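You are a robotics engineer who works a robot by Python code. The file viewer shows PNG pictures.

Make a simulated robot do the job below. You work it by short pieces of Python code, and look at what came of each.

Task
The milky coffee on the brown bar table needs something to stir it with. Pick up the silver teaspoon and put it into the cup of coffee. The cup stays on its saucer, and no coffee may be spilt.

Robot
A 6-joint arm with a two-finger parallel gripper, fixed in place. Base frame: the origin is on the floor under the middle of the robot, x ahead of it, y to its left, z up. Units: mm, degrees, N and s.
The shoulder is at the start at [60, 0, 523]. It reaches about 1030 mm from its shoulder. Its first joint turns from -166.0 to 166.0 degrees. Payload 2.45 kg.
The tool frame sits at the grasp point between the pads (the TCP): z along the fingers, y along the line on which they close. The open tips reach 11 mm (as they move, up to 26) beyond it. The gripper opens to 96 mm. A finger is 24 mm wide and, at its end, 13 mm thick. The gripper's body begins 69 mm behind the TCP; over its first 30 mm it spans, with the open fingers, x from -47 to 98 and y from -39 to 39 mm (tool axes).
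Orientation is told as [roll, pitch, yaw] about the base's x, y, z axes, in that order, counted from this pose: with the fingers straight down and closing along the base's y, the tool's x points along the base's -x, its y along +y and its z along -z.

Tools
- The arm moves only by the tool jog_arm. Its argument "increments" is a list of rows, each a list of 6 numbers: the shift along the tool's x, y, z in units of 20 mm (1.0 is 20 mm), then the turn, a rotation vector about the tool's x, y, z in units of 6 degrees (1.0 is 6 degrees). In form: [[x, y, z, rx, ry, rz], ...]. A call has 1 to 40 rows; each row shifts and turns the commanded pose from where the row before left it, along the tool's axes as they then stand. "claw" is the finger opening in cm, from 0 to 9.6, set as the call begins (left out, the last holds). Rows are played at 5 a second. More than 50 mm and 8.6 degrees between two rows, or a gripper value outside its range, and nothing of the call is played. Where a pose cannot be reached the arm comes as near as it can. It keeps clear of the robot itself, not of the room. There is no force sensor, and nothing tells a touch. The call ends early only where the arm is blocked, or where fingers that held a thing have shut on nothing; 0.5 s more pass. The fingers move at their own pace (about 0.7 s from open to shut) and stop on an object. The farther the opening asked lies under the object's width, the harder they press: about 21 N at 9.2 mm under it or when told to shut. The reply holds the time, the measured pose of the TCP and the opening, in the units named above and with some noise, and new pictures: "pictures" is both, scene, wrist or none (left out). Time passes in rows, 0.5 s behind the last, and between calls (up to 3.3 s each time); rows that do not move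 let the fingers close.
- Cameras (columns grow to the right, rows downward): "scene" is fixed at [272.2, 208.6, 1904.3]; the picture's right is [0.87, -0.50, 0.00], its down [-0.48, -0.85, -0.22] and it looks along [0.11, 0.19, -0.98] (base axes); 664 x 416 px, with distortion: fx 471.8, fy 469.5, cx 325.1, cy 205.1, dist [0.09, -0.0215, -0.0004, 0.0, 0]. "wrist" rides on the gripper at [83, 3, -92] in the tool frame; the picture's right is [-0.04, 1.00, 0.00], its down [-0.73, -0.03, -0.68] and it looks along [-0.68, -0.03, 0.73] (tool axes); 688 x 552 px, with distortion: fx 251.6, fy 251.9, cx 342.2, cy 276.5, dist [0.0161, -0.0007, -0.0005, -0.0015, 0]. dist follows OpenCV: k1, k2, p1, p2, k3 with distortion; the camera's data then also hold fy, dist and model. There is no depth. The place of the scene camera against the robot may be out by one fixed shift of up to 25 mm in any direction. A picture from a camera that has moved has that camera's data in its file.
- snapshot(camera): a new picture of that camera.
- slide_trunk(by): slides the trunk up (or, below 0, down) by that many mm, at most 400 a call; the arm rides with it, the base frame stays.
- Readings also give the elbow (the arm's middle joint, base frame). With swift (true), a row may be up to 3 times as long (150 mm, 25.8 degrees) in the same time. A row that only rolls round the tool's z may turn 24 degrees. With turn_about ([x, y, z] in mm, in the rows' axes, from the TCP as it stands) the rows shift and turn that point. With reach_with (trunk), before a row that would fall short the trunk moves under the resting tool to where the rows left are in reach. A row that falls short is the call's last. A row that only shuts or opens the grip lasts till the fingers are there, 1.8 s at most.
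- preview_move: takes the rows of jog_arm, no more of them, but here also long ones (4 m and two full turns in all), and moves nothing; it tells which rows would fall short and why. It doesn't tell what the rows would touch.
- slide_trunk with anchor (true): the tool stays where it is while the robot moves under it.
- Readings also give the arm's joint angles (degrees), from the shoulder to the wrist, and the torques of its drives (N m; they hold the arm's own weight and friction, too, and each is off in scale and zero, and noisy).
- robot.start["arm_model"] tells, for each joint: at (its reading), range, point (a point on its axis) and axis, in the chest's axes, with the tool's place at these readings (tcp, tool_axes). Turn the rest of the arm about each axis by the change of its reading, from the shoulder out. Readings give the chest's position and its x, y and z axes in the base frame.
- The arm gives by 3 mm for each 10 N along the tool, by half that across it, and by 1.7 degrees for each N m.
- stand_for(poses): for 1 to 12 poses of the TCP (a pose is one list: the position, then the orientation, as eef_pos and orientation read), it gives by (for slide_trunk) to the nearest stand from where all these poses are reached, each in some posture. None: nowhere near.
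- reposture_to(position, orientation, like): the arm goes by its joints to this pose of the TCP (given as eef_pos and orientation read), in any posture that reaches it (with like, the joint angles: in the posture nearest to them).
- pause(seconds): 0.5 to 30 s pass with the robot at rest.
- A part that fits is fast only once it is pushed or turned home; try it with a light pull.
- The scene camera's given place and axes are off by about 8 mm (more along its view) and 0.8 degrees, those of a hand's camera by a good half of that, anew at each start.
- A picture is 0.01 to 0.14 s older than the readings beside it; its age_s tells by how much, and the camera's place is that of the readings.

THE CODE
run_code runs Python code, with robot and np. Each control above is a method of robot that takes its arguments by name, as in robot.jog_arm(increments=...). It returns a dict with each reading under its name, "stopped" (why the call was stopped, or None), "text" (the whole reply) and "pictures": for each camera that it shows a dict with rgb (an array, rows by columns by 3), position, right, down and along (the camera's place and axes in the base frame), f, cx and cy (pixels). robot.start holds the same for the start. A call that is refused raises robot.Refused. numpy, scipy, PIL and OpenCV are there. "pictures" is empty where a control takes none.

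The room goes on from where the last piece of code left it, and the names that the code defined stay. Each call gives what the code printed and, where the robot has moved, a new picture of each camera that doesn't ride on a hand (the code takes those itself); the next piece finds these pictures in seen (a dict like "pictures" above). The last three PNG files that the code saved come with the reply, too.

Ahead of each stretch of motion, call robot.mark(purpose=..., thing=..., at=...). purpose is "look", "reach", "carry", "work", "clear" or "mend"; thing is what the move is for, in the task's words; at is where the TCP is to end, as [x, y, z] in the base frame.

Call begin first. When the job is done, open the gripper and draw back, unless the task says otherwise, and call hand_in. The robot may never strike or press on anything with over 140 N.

Request:
begin()

```text
The code runs in /workdir/runs/start0.
time: 0.0
eef_pos: [478.9, 99.1, 846.7]
orientation: [0.0, -0.1, 0.1]
gripper_width: 96.1
joint angles: [-13.4, 3.8, 0.0, 71.9, 0.0, 104.3, 13.4]
joint torques: [-0.41, -12.63, 0.22, -8.76, 0.1, 0.09, -0.07]
elbow: [124.0, 16.3, 937.4]
trunk travel left (down, up): [-58.0, 92.0]
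chest position: [0.1, -0.9, 522.6]
chest axes: [[1.0, 0.0, 0.0], [0.0, 1.0, -0.0001], [0.0, 0.0001, 1.0]]
at 0 s; pictures: scene
```

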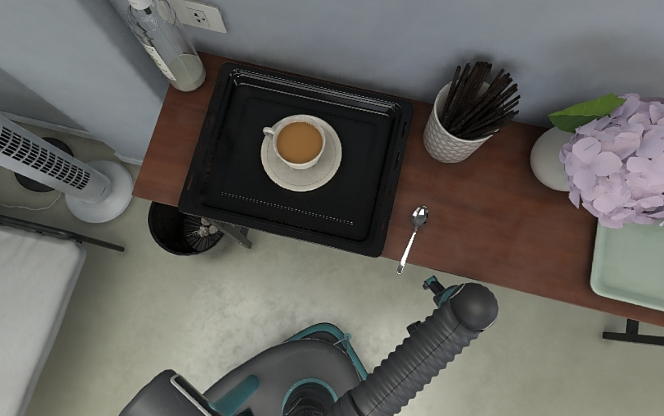

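```python
from PIL import Image
import cv2
print({k:v for k,v in robot.start.items() if k not in('pictures',)})
s=robot.snapshot(camera='scene'); w=robot.snapshot(camera='wrist')
S=s['pictures']['scene']; W=w['pictures']['wrist']
print({k:v for k,v in S.items() if k!='rgb'});print({k:v for k,v in W.items() if k!='rgb'})
Image.fromarray(S['rgb']).resize((1992,1248),Image.LANCZOS).save('s.png')
Image.fromarray(W['rgb']).resize((1376,1104),Image.LANCZOS).save('w.png')
```

```text
{'stopped': None, 'text': 'time: 0.0\neef_pos: [478.9, 99.1, 846.7]\norientation: [0.0, -0.1, 0.1]\ngripper_width: 96.1\njoint angles: [-13.4, 3.8, 0.0, 71.9, 0.0, 104.3, 13.4]\njoint torques: [-0.41, -12.63, 0.22, -8.76, 0.1, 0.09, -0.07]\nelbow: [124.0, 16.3, 937.4]\ntrunk travel left (down, up): [-58.0, 92.0]\nchest position: [0.1, -0.9, 522.6]\nchest axes: [[1.0, 0.0, 0.0], [0.0, 1.0, -0.0001], [0.0, 0.0001, 1.0]]', 'time': 0.0, 'eef_pos': [478.9, 99.1, 846.7], 'orientation': [0.0, -0.1, 0.1], 'gripper_width': 96.1, 'joint angles': [-13.4, 3.8, 0.0, 71.9, 0.0, 104.3, 13.4], 'joint torques': [-0.41, -12.63, 0.22, -8.76, 0.1, 0.09, -0.07], 'elbow': [124.0, 16.3, 937.4], 'trunk travel left (down, up)': [-58.0, 92.0], 'chest position': [0.1, -0.9, 522.6], 'chest axes': [[1.0, 0.0, 0.0], [0.0, 1.0, -0.0001], [0.0, 0.0001, 1.0]], 'arm_model': {'at': [-13.43, 3.8, 0.0, 71.86, 0.01, 104.34, 13.42], 'range': [[-164.0, 164.0], [-84.0, 118.0], [0.0, 0.0], [2.0, 147.0], [-164.0, 164.0], [-115.0, 115.0], [-172.0, 172.0]], 'point': [[60.0, 0.0, -174.9], [60.0, -0.1, 0.1], [68.0, 1.8, 124.6], [125.6, 15.6, 412.5], [231.8, 40.9, 481.8], [477.8, 99.7, 546.5], [477.8, 99.7, 476.5]], 'axis': [[0.0, 0.0001, -1.0], [-0.2323, 0.9727, 0.0001], [0.0, 0.0, 0.0], [-0.2323, 0.9727, 0.0001], [0.9423, 0.225, 0.2478], [-0.2323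, 0.9726, 0.0002], [0.0001, 0.0003, -1.0]], 'slides': [False, False, False, False, False, False, False], 'tcp': [477.9, 99.7, 324.9], 'tool_axes': [[-1.0, -0.0002, -0.0001], [-0.0002, 1.0, 0.0003], [0.0001, 0.0003, -1.0]]}}
{'position': array([ 272.2,  208.6, 1904.3]), 'right': array([ 0.8679, -0.4968,  0.    ]), 'down': array([-0.485 , -0.8472, -0.2169]), 'along': array([ 0.1077,  0.1882, -0.9762]), 'f': 471.8, 'cx': 325.1, 'cy': 205.1, 'fy': 469.5, 'dist': array([ 0.09  , -0.0215, -0.0004,  0.    ,  0.    ]), 'model': 'radial', 'age_s': 0.098}
{'position': array([394.8, 102.8, 942.1]), 'right': array([3.840e-02, 9.993e-01, 2.000e-04]), 'down': array([ 0.7343, -0.0284,  0.6782]), 'along': array([ 0.6778, -0.0258, -0.7348]), 'f': 251.6, 'cx': 342.2, 'cy': 276.5, 'fy': 251.9, 'dist': array([ 0.0161, -0.0007, -0.0005, -0.0015,  0.    ]), 'model': 'radial', 'age_s': 0.118}
at 0 s; pictures: s.png, w.png
```

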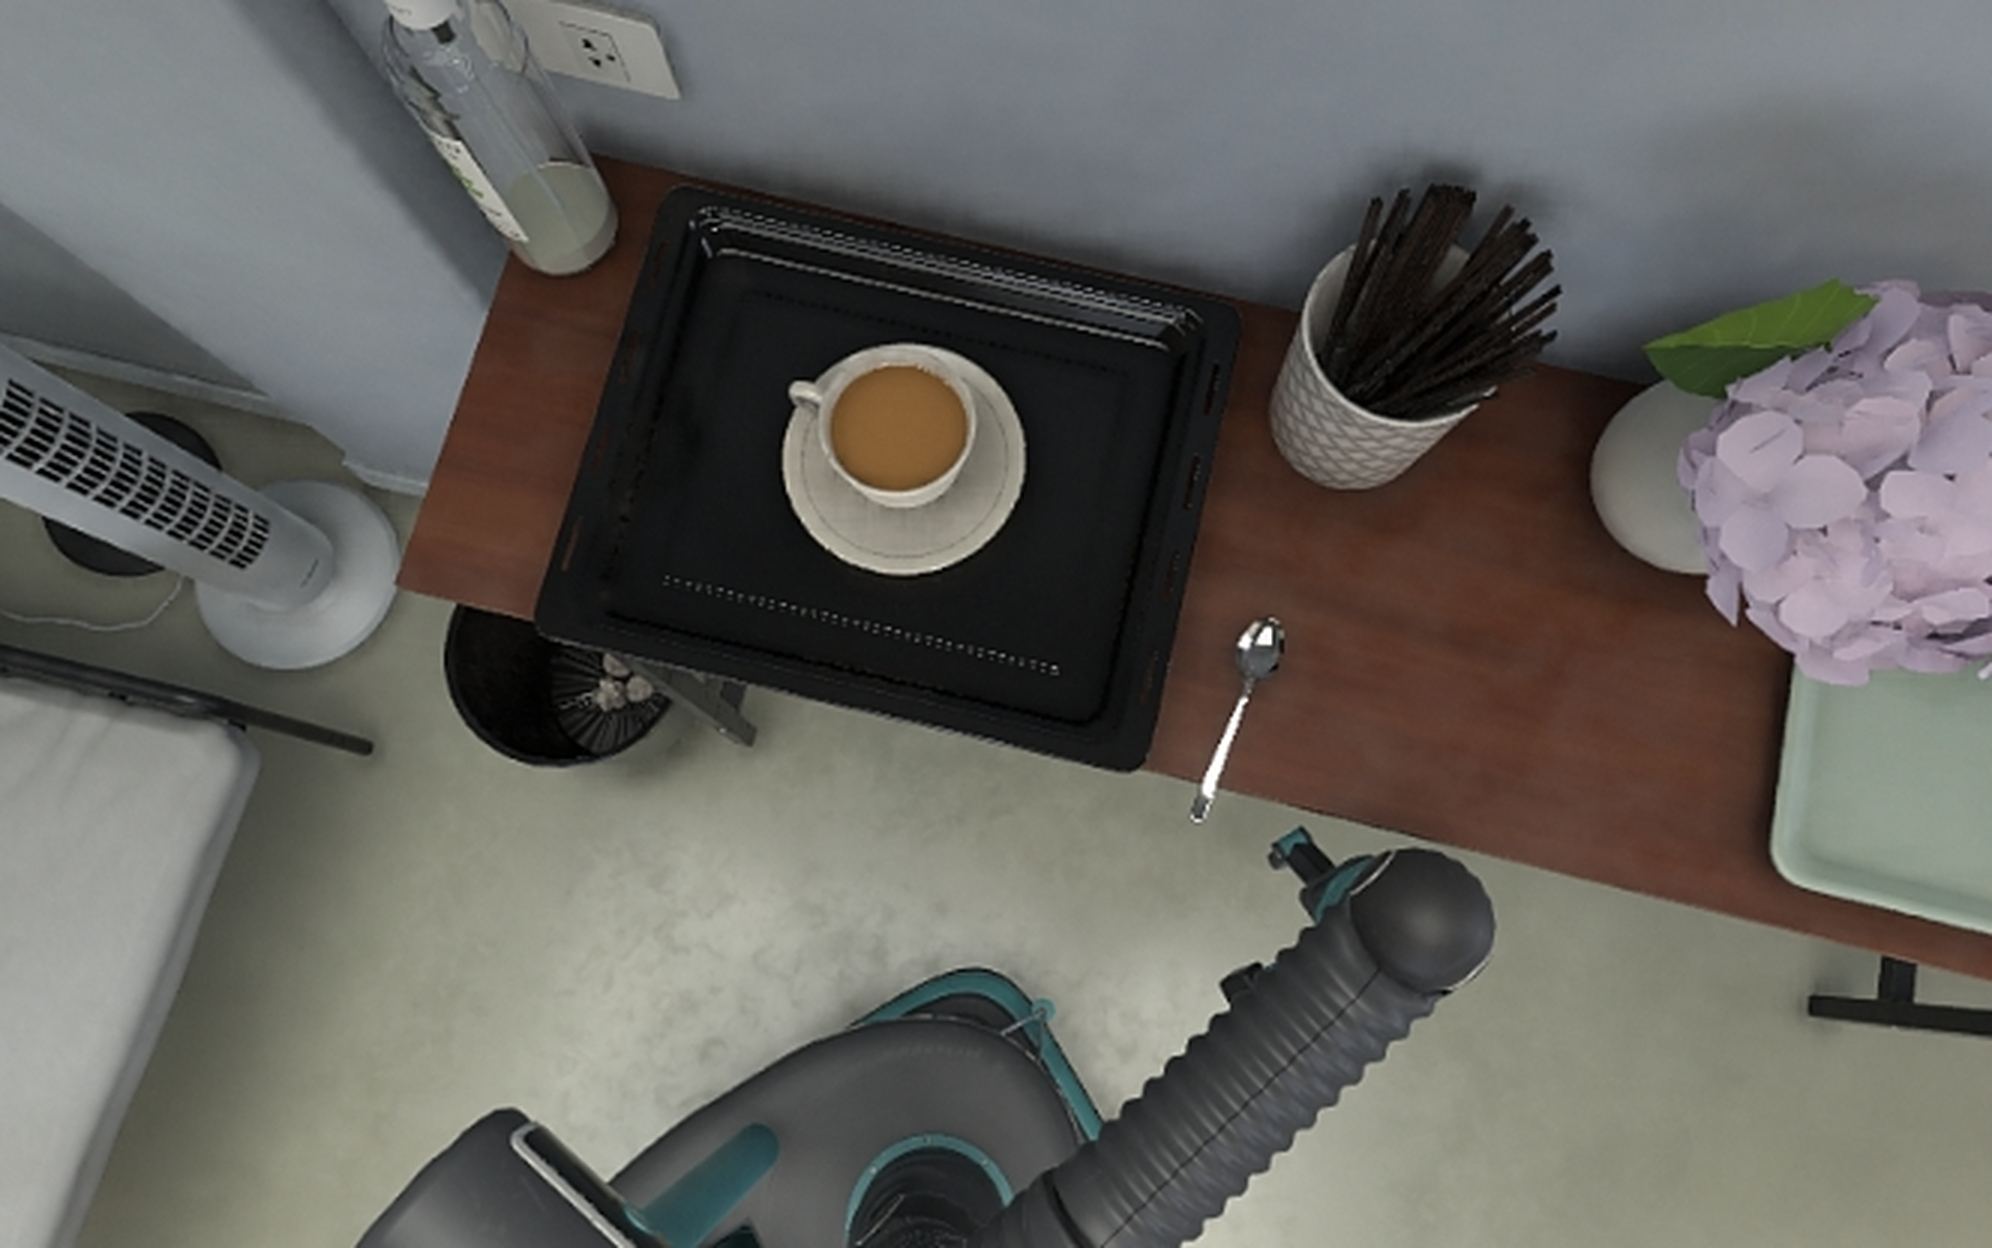

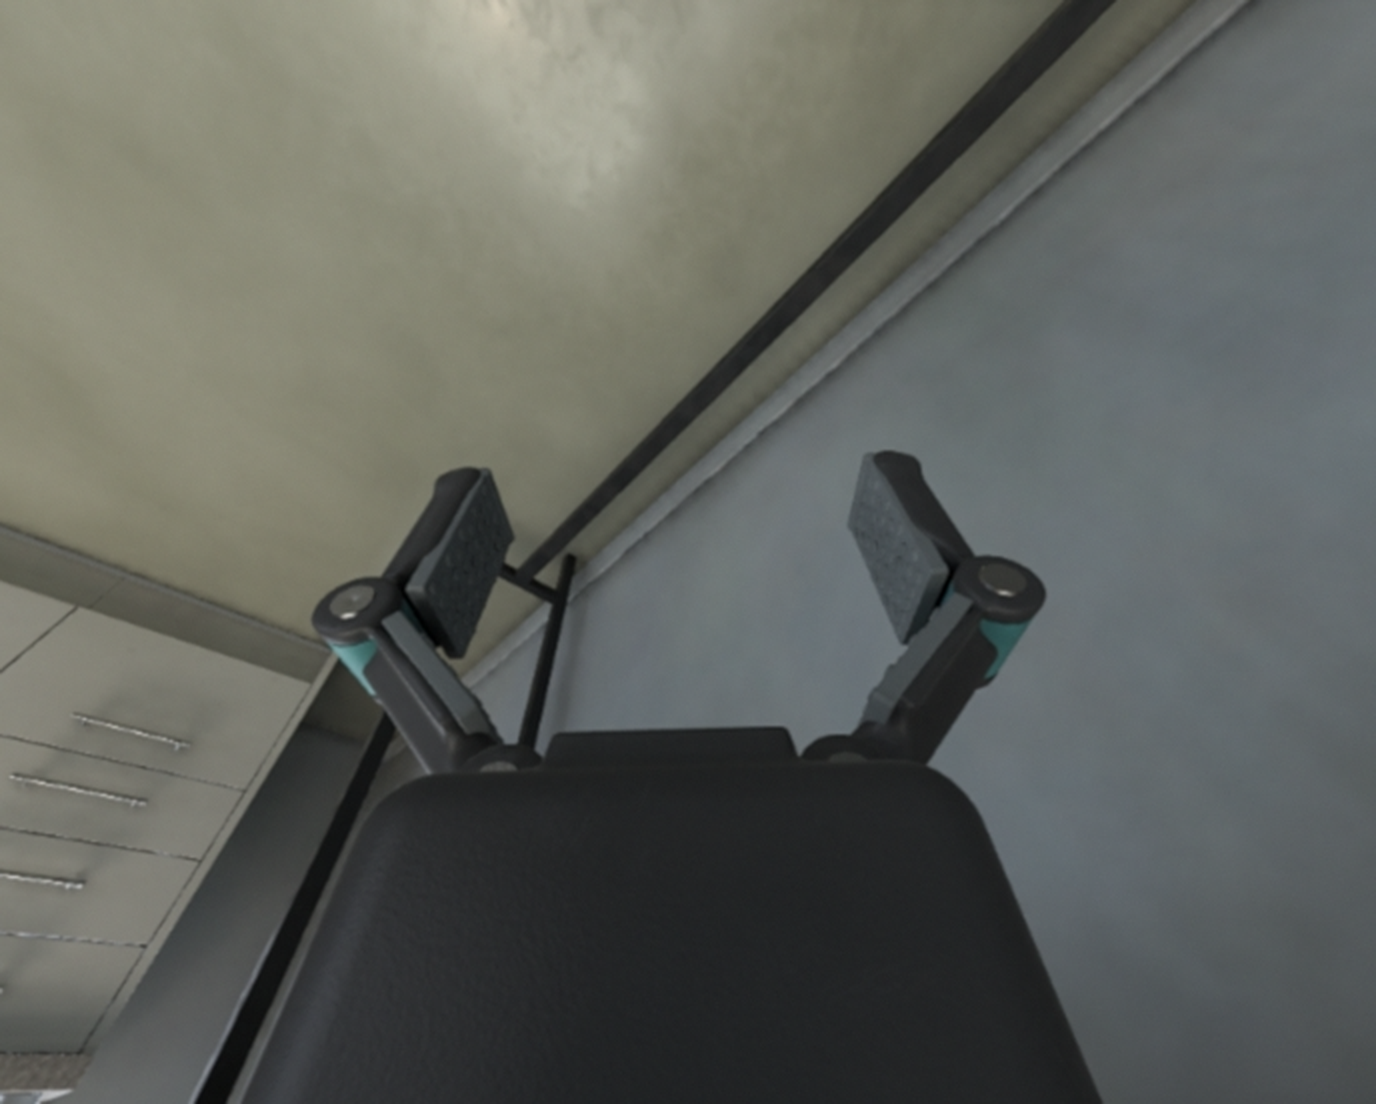

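```python
np.set_printoptions(precision=1,suppress=True)
def K(P): return np.array([[P['f'],0,P['cx']],[0,P['fy'],P['cy']],[0,0,1.]])
def ray(P,u,v):
    p=cv2.undistortPoints(np.array([[[u,v]]],float),K(P),np.array(P['dist'],float))[0,0]
    d=p[0]*np.array(P['right'])+p[1]*np.array(P['down'])+np.array(P['along'])
    return np.array(P['position'],float),d/np.linalg.norm(d)
def atz(P,u,v,z):
    o,d=ray(P,u,v); return o+d*(z-o[2])/d[2]
def proj(P,X):
    X=np.atleast_2d(np.array(X,float))-np.array(P['position'])
    R=np.array([P['right'],P['down'],P['along']])
    c=X@R.T
    return cv2.projectPoints(c,np.zeros(3),np.zeros(3),K(P),np.array(P['dist'],float))[0][:,0]
def crop(P,x0,y0,x1,y1,k,name,gamma=1.0):
    a=P['rgb'][y0:y1,x0:x1]
    if gamma!=1: a=(255*(a/255.)**gamma).astype(np.uint8)
    Image.fromarray(a).resize(((x1-x0)*k,(y1-y0)*k),Image.BICUBIC).save(name)
def s3(u,v): return ((u+.5)/3-.5,(v+.5)/3-.5)
def w2(u,v): return ((u+.5)/2-.5,(v+.5)/2-.5)
print('wall-floor (wrist)')
for p in [(1195,0),(900,272),(700,462),(590,560)]: print(atz(W,*w2(*p),0))
print('foot',atz(W,*w2(570,556),0),atz(W,*w2(523,580),20),atz(W,*w2(1085,0),20))
for z in (900,950,1000,1050,1100):
    print(z)
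    for n,p in dict(FL=(398,583),F2=(1150,772),FR=(1990,978),BL=(595,153),B2=(1290,308),B3=(1640,385),bowl=(1268,617),end=(1197,822),sl=(783,458),sr=(1026,458)).items():
        print('  ',n,atz(S,*s3(*p),z))
print('scene floor', atz(S,*s3(345,470),0),atz(S,*s3(420,495),0), atz(S,*s3(1810,1008),20),atz(S,*s3(1990,1020),20),atz(S,*s3(750,738),20))
crop(S,370,190,470,290,10,'a.png'); crop(S,245,100,355,200,10,'b.png');crop(S,380,250,520,390,8,'c.png',0.7)
```

```text
wall-floor (wrist)
[351.2 743.8  -0. ]
[638.1 454.7   0. ]
[994.1 113.1   0. ]
[1277.2 -175.3    0. ]
foot [1261.2 -224.     0. ] [1323.2 -355.9   20. ] [345.  596.6  20. ]
900
   FL [ 33.6 630.6 900. ]
   F2 [433.3 242.7 900. ]
   FR [ 842.5 -144.8  900. ]
   BL [310.5 867.5 900. ]
   B2 [708.5 492.7 900. ]
   B3 [895.9 311.2 900. ]
   bowl [566.  296.8 900. ]
   end [443.5 196.4 900. ]
   sl [318.5 578.7 900. ]
   sr [475.4 489.1 900. ]
950
   FL [ 45.5 609.6 950. ]
   F2 [425.3 241.  950. ]
   FR [ 814.1 -127.2  950. ]
   BL [308.6 834.7 950. ]
   B2 [686.8 478.6 950. ]
   B3 [864.9 306.1 950. ]
   bowl [551.4 292.4 950. ]
   end [435. 197. 950.]
   sl [316.2 560.3 950. ]
   sr [465.3 475.1 950. ]
1000
   FL [  57.4  588.6 1000. ]
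   F2 [ 417.3  239.3 1000. ]
   FR [ 785.7 -109.6 1000. ]
   BL [ 306.7  801.9 1000. ]
   B2 [ 665.1  464.4 1000. ]
   B3 [ 833.8  301.  1000. ]
   bowl [ 536.8  288.  1000. ]
   end [ 426.5  197.6 1000. ]
   sl [ 313.9  541.8 1000. ]
   sr [ 455.1  461.2 1000. ]
1050
   FL [  69.3  567.6 1050. ]
   F2 [ 409.3  237.6 1050. ]
   FR [ 757.3  -92.1 1050. ]
   BL [ 304.7  769.1 1050. ]
   B2 [ 643.4  450.3 1050. ]
   B3 [ 802.8  295.9 1050. ]
   bowl [ 522.2  283.6 1050. ]
   end [ 418.   198.2 1050. ]
   sl [ 311.6  523.4 1050. ]
   sr [ 445.   447.2 1050. ]
1100
   FL [  81.1  546.5 1100. ]
   F2 [ 401.2  235.9 1100. ]
   FR [ 728.9  -74.5 1100. ]
   BL [ 302.8  736.3 1100. ]
   B2 [ 621.6  436.1 1100. ]
   B3 [ 771.7  290.8 1100. ]
   bowl [ 507.5  279.3 1100. ]
   end [ 409.4  198.8 1100. ]
   sl [ 309.3  505.  1100. ]
   sr [ 434.9  433.2 1100. ]
scene floor [-173.5 1191.4    0. ] [-100.8 1108.7    0. ] [1132.2 -380.9   20. ] [1309.9 -493.8   20. ] [135.  576.8  20. ]
at 0 s; pictures: a.png, b.png, c.png
```

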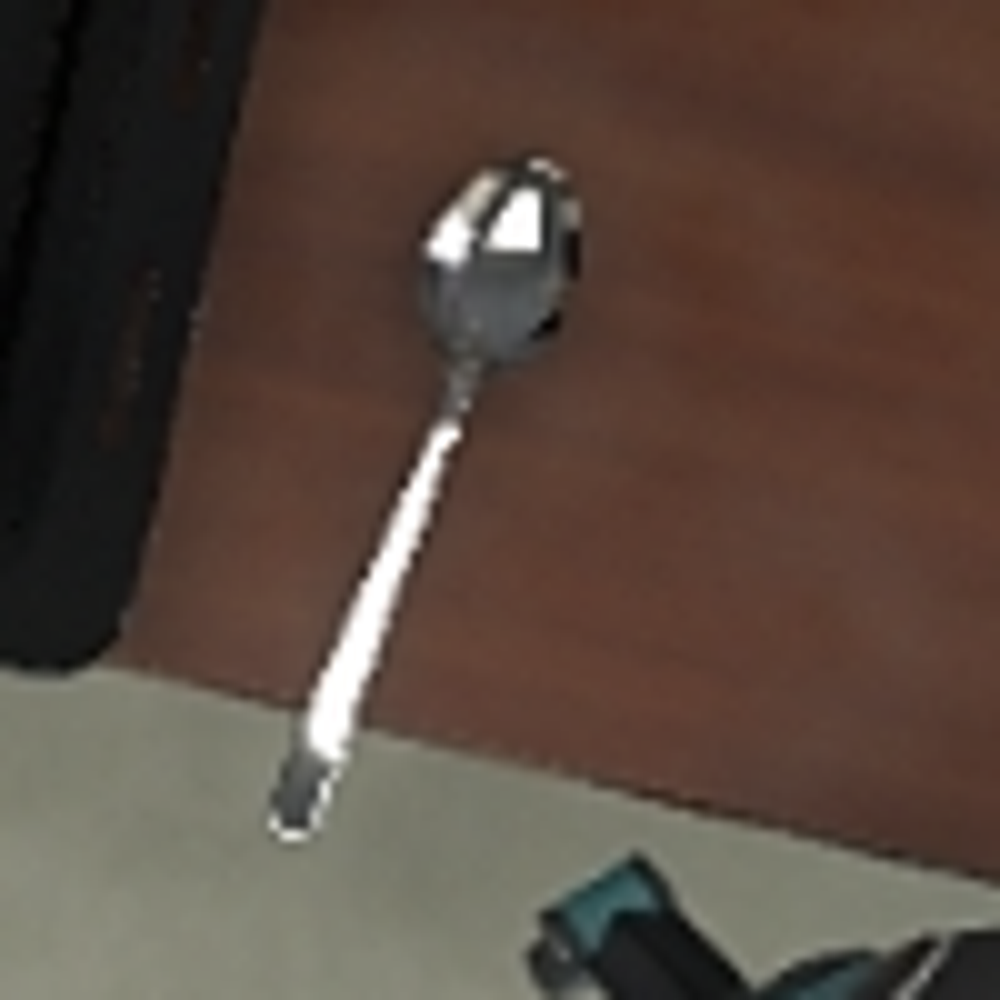

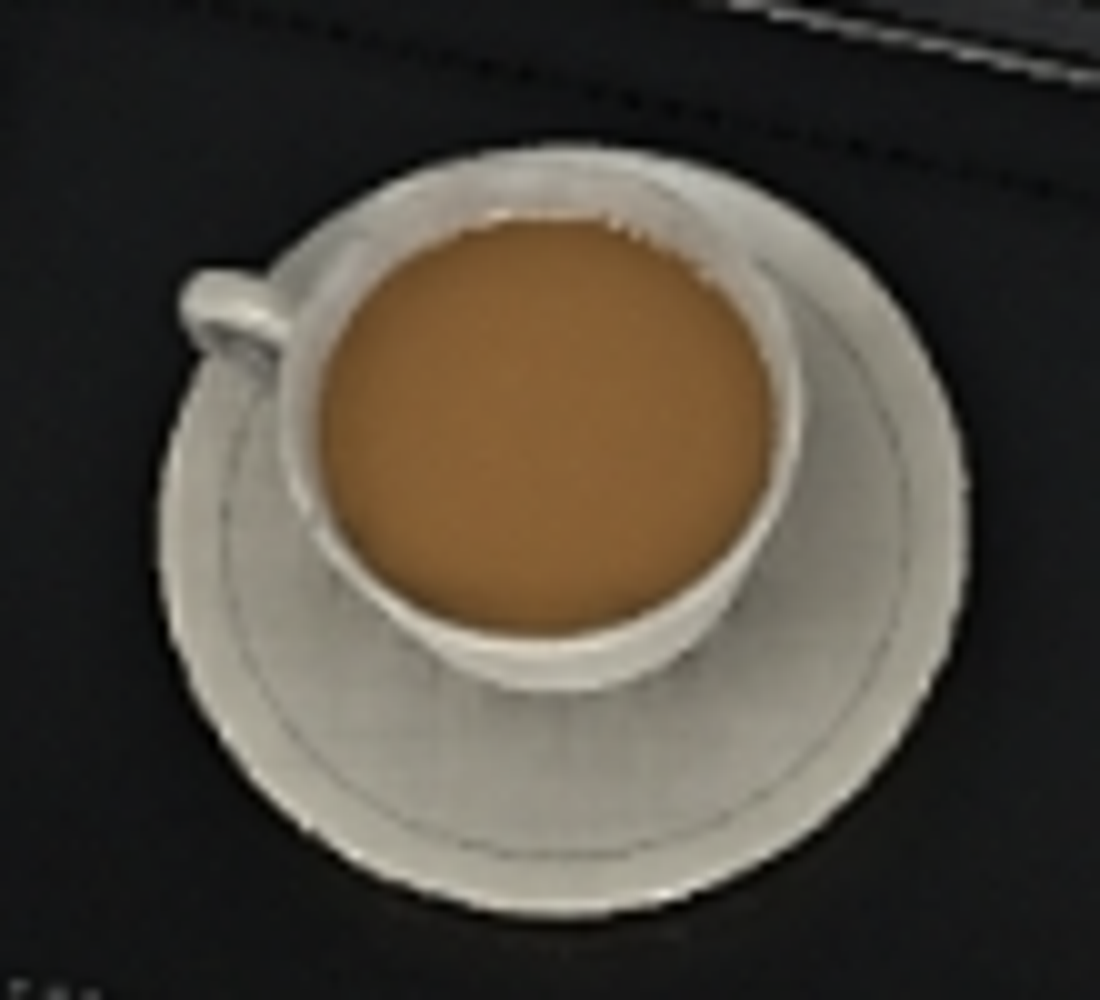

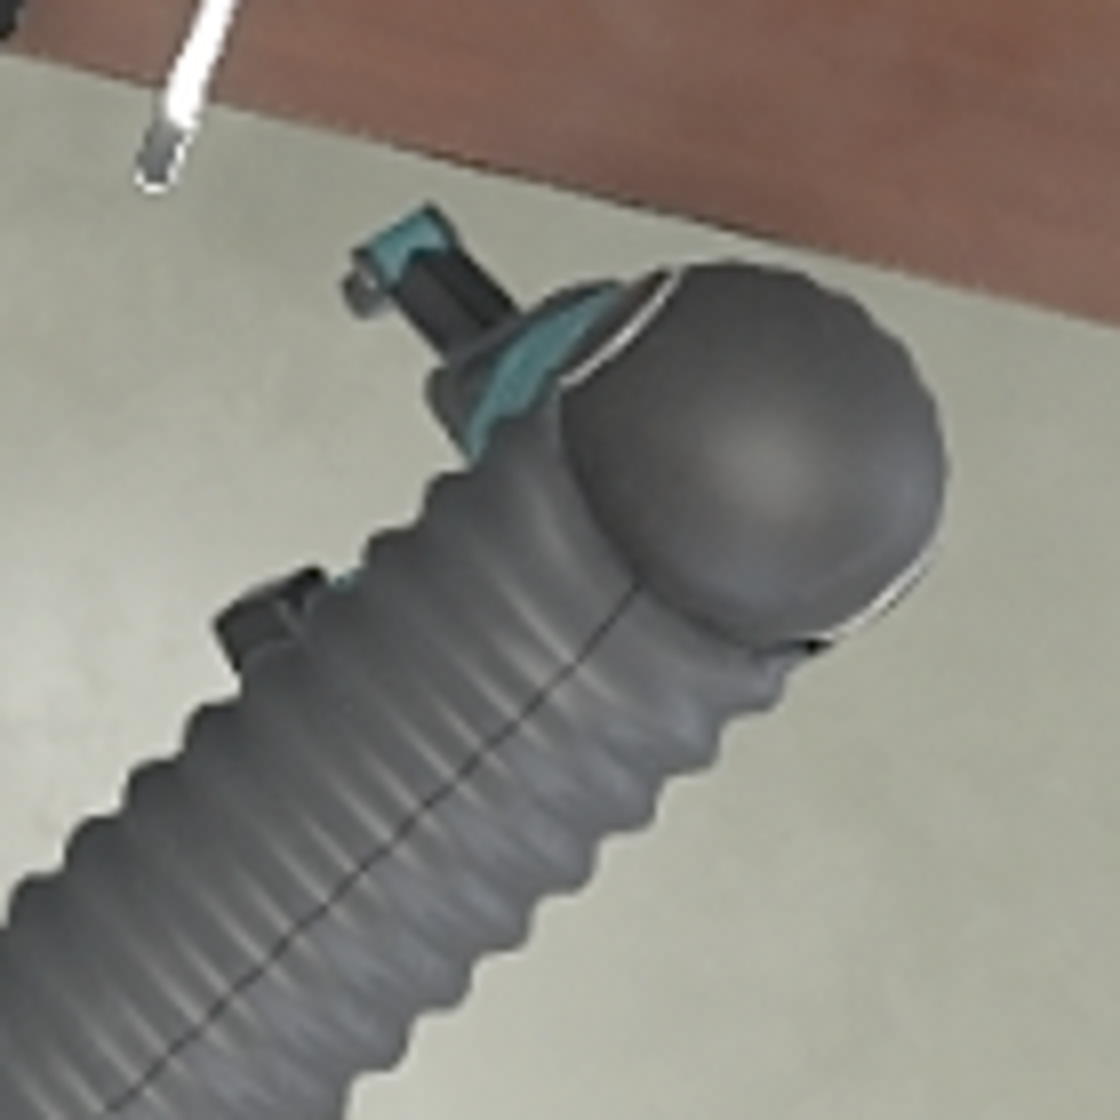

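```python
from scipy.spatial.transform import Rotation as Rot, Slerp
from scipy.optimize import least_squares
R0=np.diag([-1.,1,-1])
def Rof(o): return Rot.from_euler('xyz',o,degrees=True).as_matrix()@R0
def oof(R): return Rot.from_matrix(R@R0).as_euler('xyz',degrees=True)
def Raz(az,down): return Rof([90-down,0,az-90])
def rows_of(poses):
    out=[]
    for (p0,Ra),(p1,Rb) in zip(poses[:-1],poses[1:]):
        out.append([float(v) for v in np.r_[Ra.T@(p1-p0)/20,Rot.from_matrix(Ra.T@Rb).as_rotvec(degrees=True)/6]])
    return out
AM=robot.start['arm_model']
def fk(q,chest=522.6):
    T=np.eye(4);pts=[]
    for i in range(7):
        a=np.array(AM['axis'][i]);p=np.array(AM['point'][i])
        pts.append((T@np.r_[p,1])[:3]+[0,0,chest])
        if np.linalg.norm(a)<.5: continue
        R=Rot.from_rotvec(a/np.linalg.norm(a)*np.radians(q[i]-AM['at'][i])).as_matrix()
        M=np.eye(4);M[:3,:3]=R;M[:3,3]=p-R@p;T=T@M
    return (T@np.r_[AM['tcp'],1])[:3]+[0,0,chest],T[:3,:3]@np.array(AM['tool_axes']).T,pts
def ik(p,R,q0,chest=522.6):
    def f(x):
        P,RR,_=fk(np.insert(x,2,0),chest);return np.r_[P-p,300*Rot.from_matrix(RR.T@R).as_rotvec()]
    r=least_squares(f,np.delete(q0,2));return np.insert(r.x,2,0),np.linalg.norm(r.fun)
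def ease(t): return t*t*(3-2*t)
p0=np.array([478.4,99.1,847.0]);Ra=Rof([0,0,0])
u=np.array([np.cos(np.radians(39.3)),np.sin(np.radians(39.3)),0])
p1=np.array([418,198,1080.])-90*u;Rb=Raz(39.3,0)
sl=Slerp([0,1],Rot.from_matrix([Ra,Rb]))
n=np.array([.692,.722,0])
N=20;poses=[];q=np.array(AM['at'])
c=(p0+p1)/2-n*45
body=np.array([[x,y,z] for x in(-47,98) for y in(-39,39) for z in(-69,-99)]+[[x,y,z] for x in(-12,12) for y,z in((-75,-30),(75,-30),(-35,26),(35,26))])
for i in range(N+1):
    t=ease(i/N);p=(1-t)**2*p0+2*t*(1-t)*c+t*t*p1;R=sl(t).as_matrix();poses.append((p,R))
    q,e=ik(p,R,q);B=p+body@R.T;j=np.argmax(B@n)
    print(p,q,round(e,1),'max n',round((B@n)[j]),round(B[j,2]),'wrist n',round((p-222*R[:,2])@n),'elbow',fk(q)[2][3])
rows=rows_of(poses)
print(np.linalg.norm(np.array(rows)[:,:3],axis=1).max()*20,np.linalg.norm(np.array(rows)[:,3:],axis=1).max()*6)
print(robot.preview_move(increments=rows)['text'])
```

```text
[478.4  99.1 847. ] [-13.3   3.8   0.   71.9  -0.  104.3  13.3] 0.0 max n 465 877 wrist n 403 elbow [125.8  15.6 935.1]
[477.   98.9 848.7] [-13.1   3.5   0.   72.1   0.5 104.1  13.5] 0.0 max n 464 880 wrist n 399 elbow [123.4  14.7 935.5]
[473.1  98.5 853.5] [-12.4   2.5   0.   72.5   2.1 103.4  14. ] 0.0 max n 460 887 wrist n 389 elbow [116.5  12.3 936.6]
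[466.9  97.9 861.2] [-11.2   0.9   0.   73.2   4.5 102.4  14.7] 0.0 max n 455 898 wrist n 373 elbow [105.6   9.  938. ]
[459.1  97.4 871.2] [ -9.6  -1.1   0.   74.2   7.8 101.   15.6] 0.0 max n 448 913 wrist n 352 elbow [ 91.3   5.2 939.4]
[449.9  97.1 883.4] [-7.6 -3.5  0.  75.4 11.8 99.3 16.7] 0.0 max n 439 931 wrist n 328 elbow [ 74.1   1.8 940.3]
[439.8  97.1 897.3] [-5.3 -6.2  0.  76.9 16.4 97.3 17.7] 0.0 max n 428 951 wrist n 301 elbow [ 54.7  -0.6 940.5]
[429.2  97.8 912.6] [-2.6 -9.1  0.  78.6 21.5 95.  18.8] 0.0 max n 417 972 wrist n 273 elbow [ 33.7  -1.3 939.8]
[418.4  99.  929. ] [  0.2 -12.1   0.   80.6  27.   92.5  19.9] 0.0 max n 405 927 wrist n 244 elbow [ 11.9   0.1 937.8]
[407.9 101.  946.1] [  3.1 -15.1   0.   82.8  32.8  89.7  21. ] 0.0 max n 400 949 wrist n 217 elbow [-10.    3.7 934.7]
[397.8 103.8 963.5] [  5.9 -18.2   0.   85.2  38.6  86.7  22.1] 0.0 max n 395 972 wrist n 192 elbow [-31.4   9.4 930.4]
[388.4 107.3 980.9] [  8.3 -21.2   0.   87.7  44.3  83.4  23.3] 0.0 max n 389 994 wrist n 171 elbow [-51.8  16.3 925. ]
[379.9 111.4 998. ] [ 10.1 -24.1   0.   90.2  49.7  79.7  24.6] 0.0 max n 385 1016 wrist n 153 elbow [-71.   23.4 918.8]
[ 372.4  116.  1014.4] [ 11.1 -26.8   0.   92.6  54.3  75.6  26.2] 0.0 max n 380 1037 wrist n 139 elbow [-88.7  29.2 912.1]
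[ 365.9  120.9 1029.7] [ 11.1 -29.2   0.   94.9  58.2  70.8  27.9] 0.0 max n 377 1056 wrist n 130 elbow [-105.1   32.4  905.2]
[ 360.5  125.9 1043.6] [ 10.  -31.4   0.   96.8  60.9  65.6  29.7] 0.0 max n 374 1070 wrist n 124 elbow [-119.9   31.7  898.6]
[ 356.1  130.6 1055.8] [  7.9 -33.2   0.   98.5  62.5  60.   31.5] 0.0 max n 372 1085 wrist n 122 elbow [-132.6   26.7  892.6]
[ 352.7  134.7 1065.8] [  5.2 -34.6   0.   99.7  63.1  54.5  33.3] 0.0 max n 371 1098 wrist n 121 elbow [-142.5   18.4  887.8]
[ 350.3  138.1 1073.5] [  2.5 -35.6   0.  100.6  63.   49.7  35. ] 0.0 max n 371 1107 wrist n 121 elbow [-149.3    8.9  884.3]
[ 348.8  140.2 1078.3] [  0.4 -36.2   0.  101.2  62.6  46.4  36.1] 0.0 max n 370 1113 wrist n 122 elbow [-153.1    1.4  882.2]
[ 348.4  141.  1080. ] [ -0.4 -36.3   0.  101.4  62.4  45.1  36.6] 0.0 max n 370 1115 wrist n 122 elbow [-154.3   -1.6  881.5]
20.30741940127698 7.517053767744051
every row is in reach
at 0 s; pictures: scene
```

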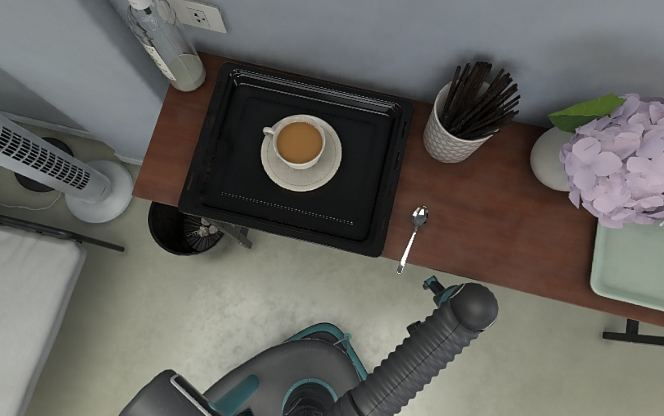

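```python
robot.mark(purpose='reach',thing='silver teaspoon',at=[float(v) for v in p1])
r=robot.jog_arm(increments=rows,claw=3.6,pictures='both');print(r['text'])
cmd=poses[-1]
S1=robot.snapshot(camera='scene')['pictures']['scene'];W1=robot.snapshot(camera='wrist')['pictures']['wrist'];r1=r
print({k:v for k,v in W1.items() if k!='rgb'})
Image.fromarray(S1['rgb']).resize((1992,1248),Image.LANCZOS).save('s.png')
Image.fromarray(W1['rgb']).resize((1376,1104),Image.LANCZOS).save('w.png')
```

```text
time: 4.3
eef_pos: [346.4, 143.1, 1080.9]
orientation: [90.1, -0.2, -50.5]
gripper_width: 35.5
joint angles: [-0.7, -36.4, 0.0, 101.3, 62.1, 45.1, 36.7]
joint torques: [0.05, 3.83, 0.15, -8.99, 0.91, -0.93, -0.05]
elbow: [-152.8, -2.2, 879.4]
joints allow a turn about the tool's z of: [130.0, -210.0]
trunk travel left (down, up): [-58.0, 92.0]
chest position: [0.1, -0.9, 522.6]
chest axes: [[1.0, 0.0, 0.0], [0.0, 1.0, -0.0001], [0.0, 0.0001, 1.0]]
{'position': array([ 222.6,  148.3, 1086.4]), 'right': array([ 0., -0.,  1.]), 'down': array([-0.1, -1. , -0. ]), 'along': array([ 1. , -0.1, -0. ]), 'f': 251.6, 'cx': 342.2, 'cy': 276.5, 'fy': 251.9, 'dist': array([ 0., -0., -0., -0.,  0.]), 'model': 'radial', 'age_s': 0.11}
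at 4 s; pictures: scene, s.png, w.png
```

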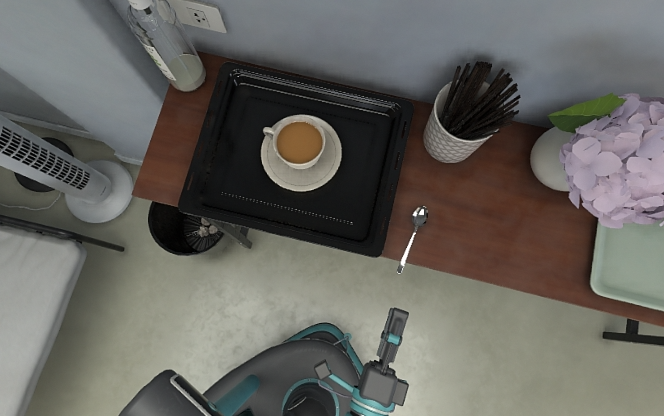

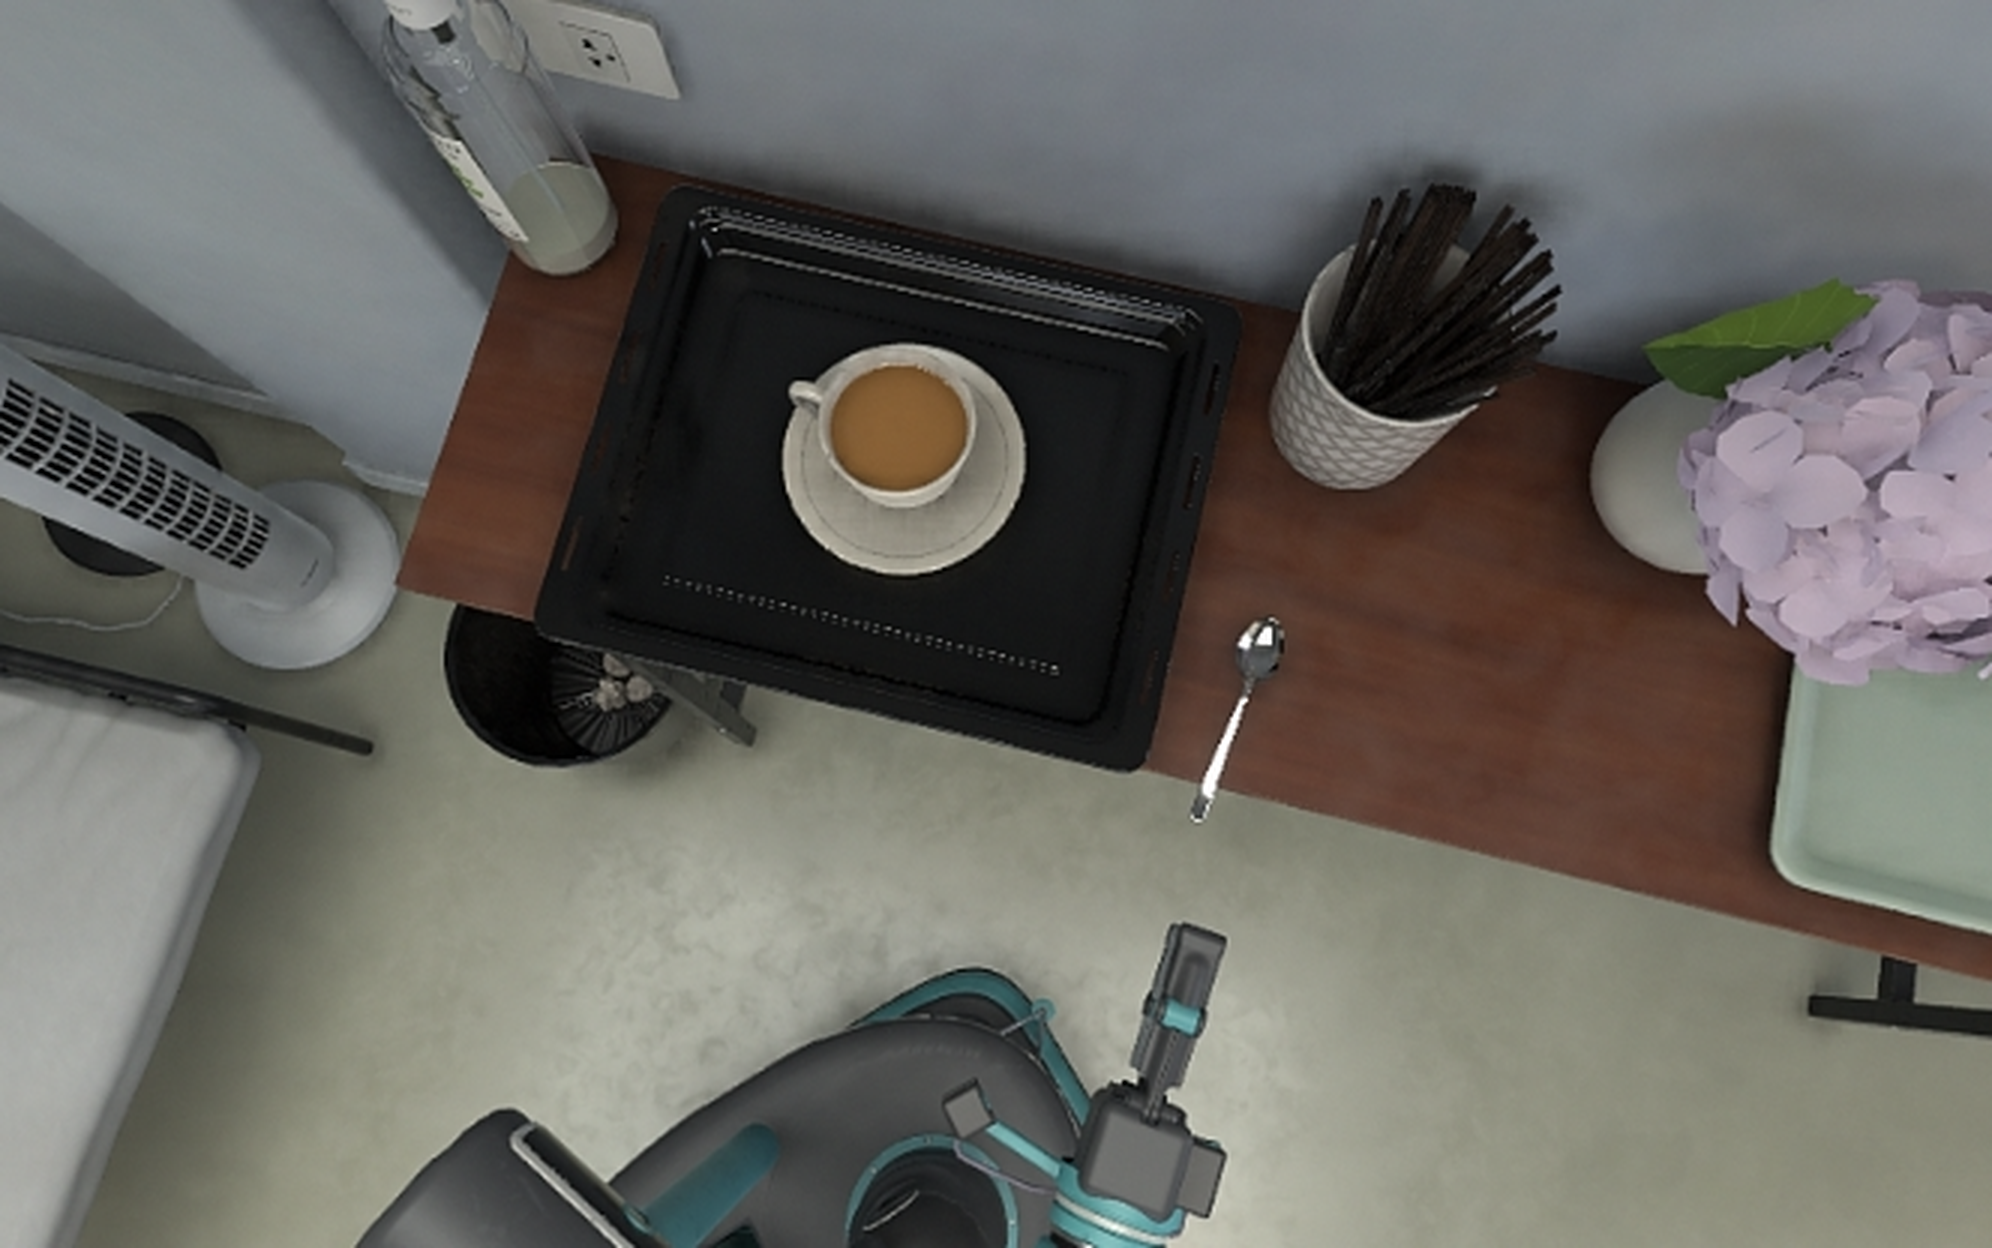

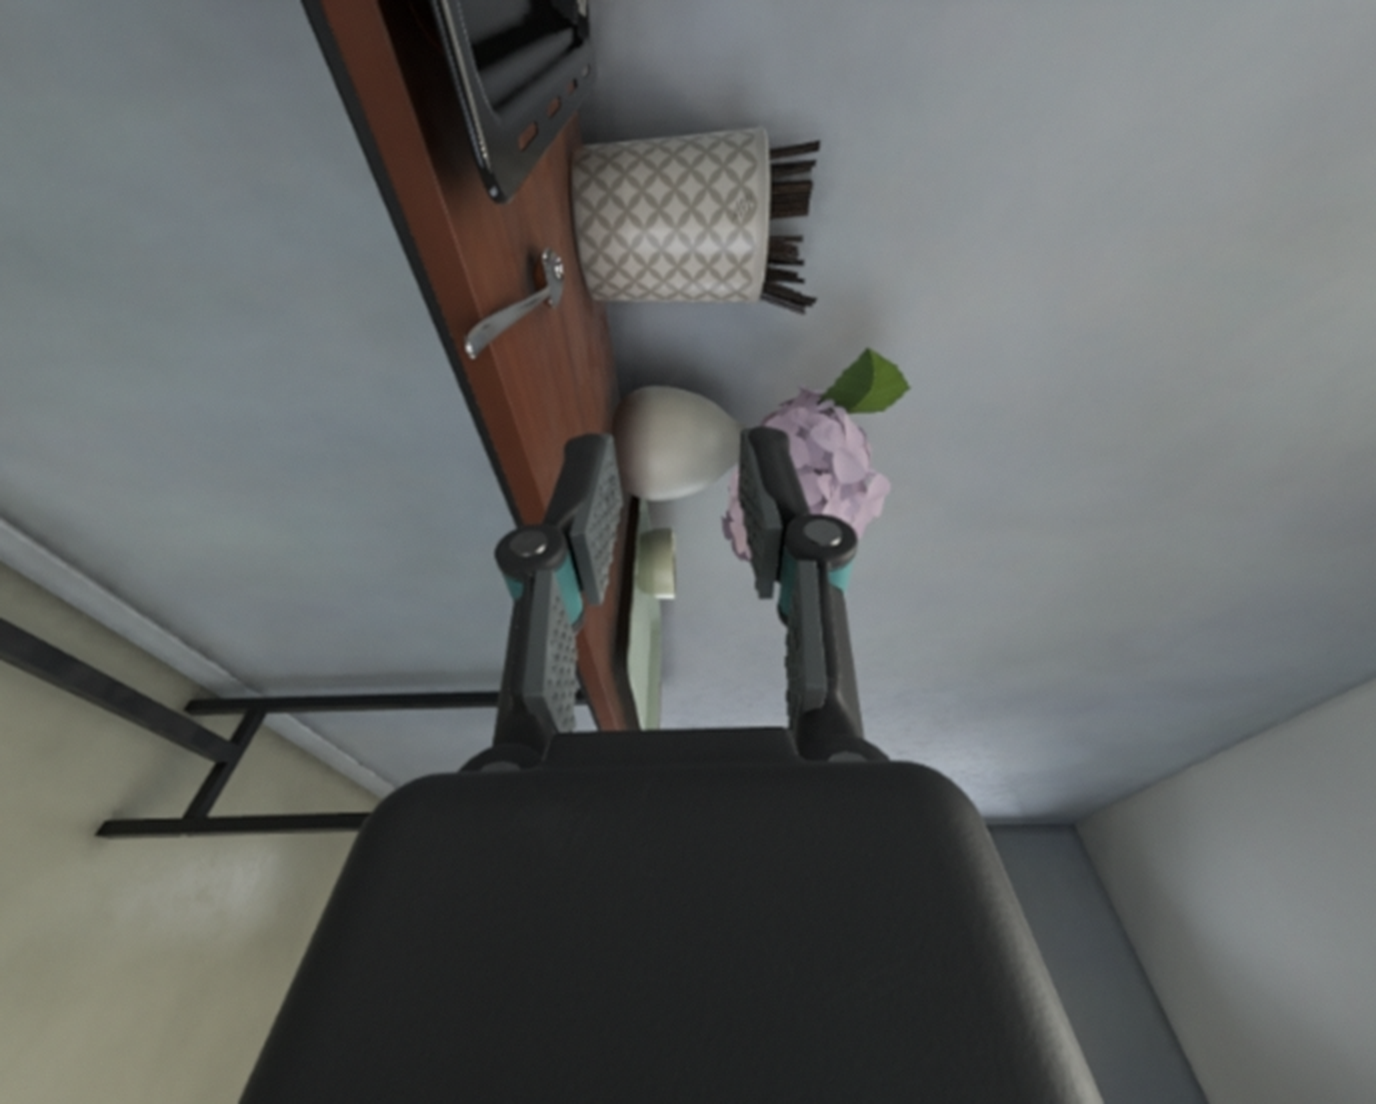

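```python
def avg(cam,n=6):
    L=[robot.snapshot(camera=cam) for _ in range(n)]
    Ps=[l['pictures'][cam] for l in L];P=dict(Ps[0])
    P['rgb']=np.mean([p['rgb'] for p in Ps],0).round().astype(np.uint8)
    for k in('position','right','down','along'): P[k]=np.mean([p[k] for p in Ps],0)
    return P,L
W1,L=avg('wrist');S1,_=avg('scene')
print([l.get('eef_pos') for l in L],[l['pictures']['wrist']['position'] for l in L], L[0].keys())
crop(W1,215,105,305,195,12,'a.png',0.8);crop(S1,300,250,440,416,7,'b.png',0.8);crop(W1,240,200,440,320,7,'c.png',0.6)
```

```text
[None, None, None, None, None, None] [array([ 222.6,  148.3, 1086.4]), array([ 222.6,  148.3, 1086.4]), array([ 222.6,  148.3, 1086.4]), array([ 222.6,  148.3, 1086.4]), array([ 222.6,  148.3, 1086.4]), array([ 222.6,  148.3, 1086.4])] dict_keys(['stopped', 'text', 'taken', 'pictures'])
at 4 s; pictures: a.png, b.png, c.png
```

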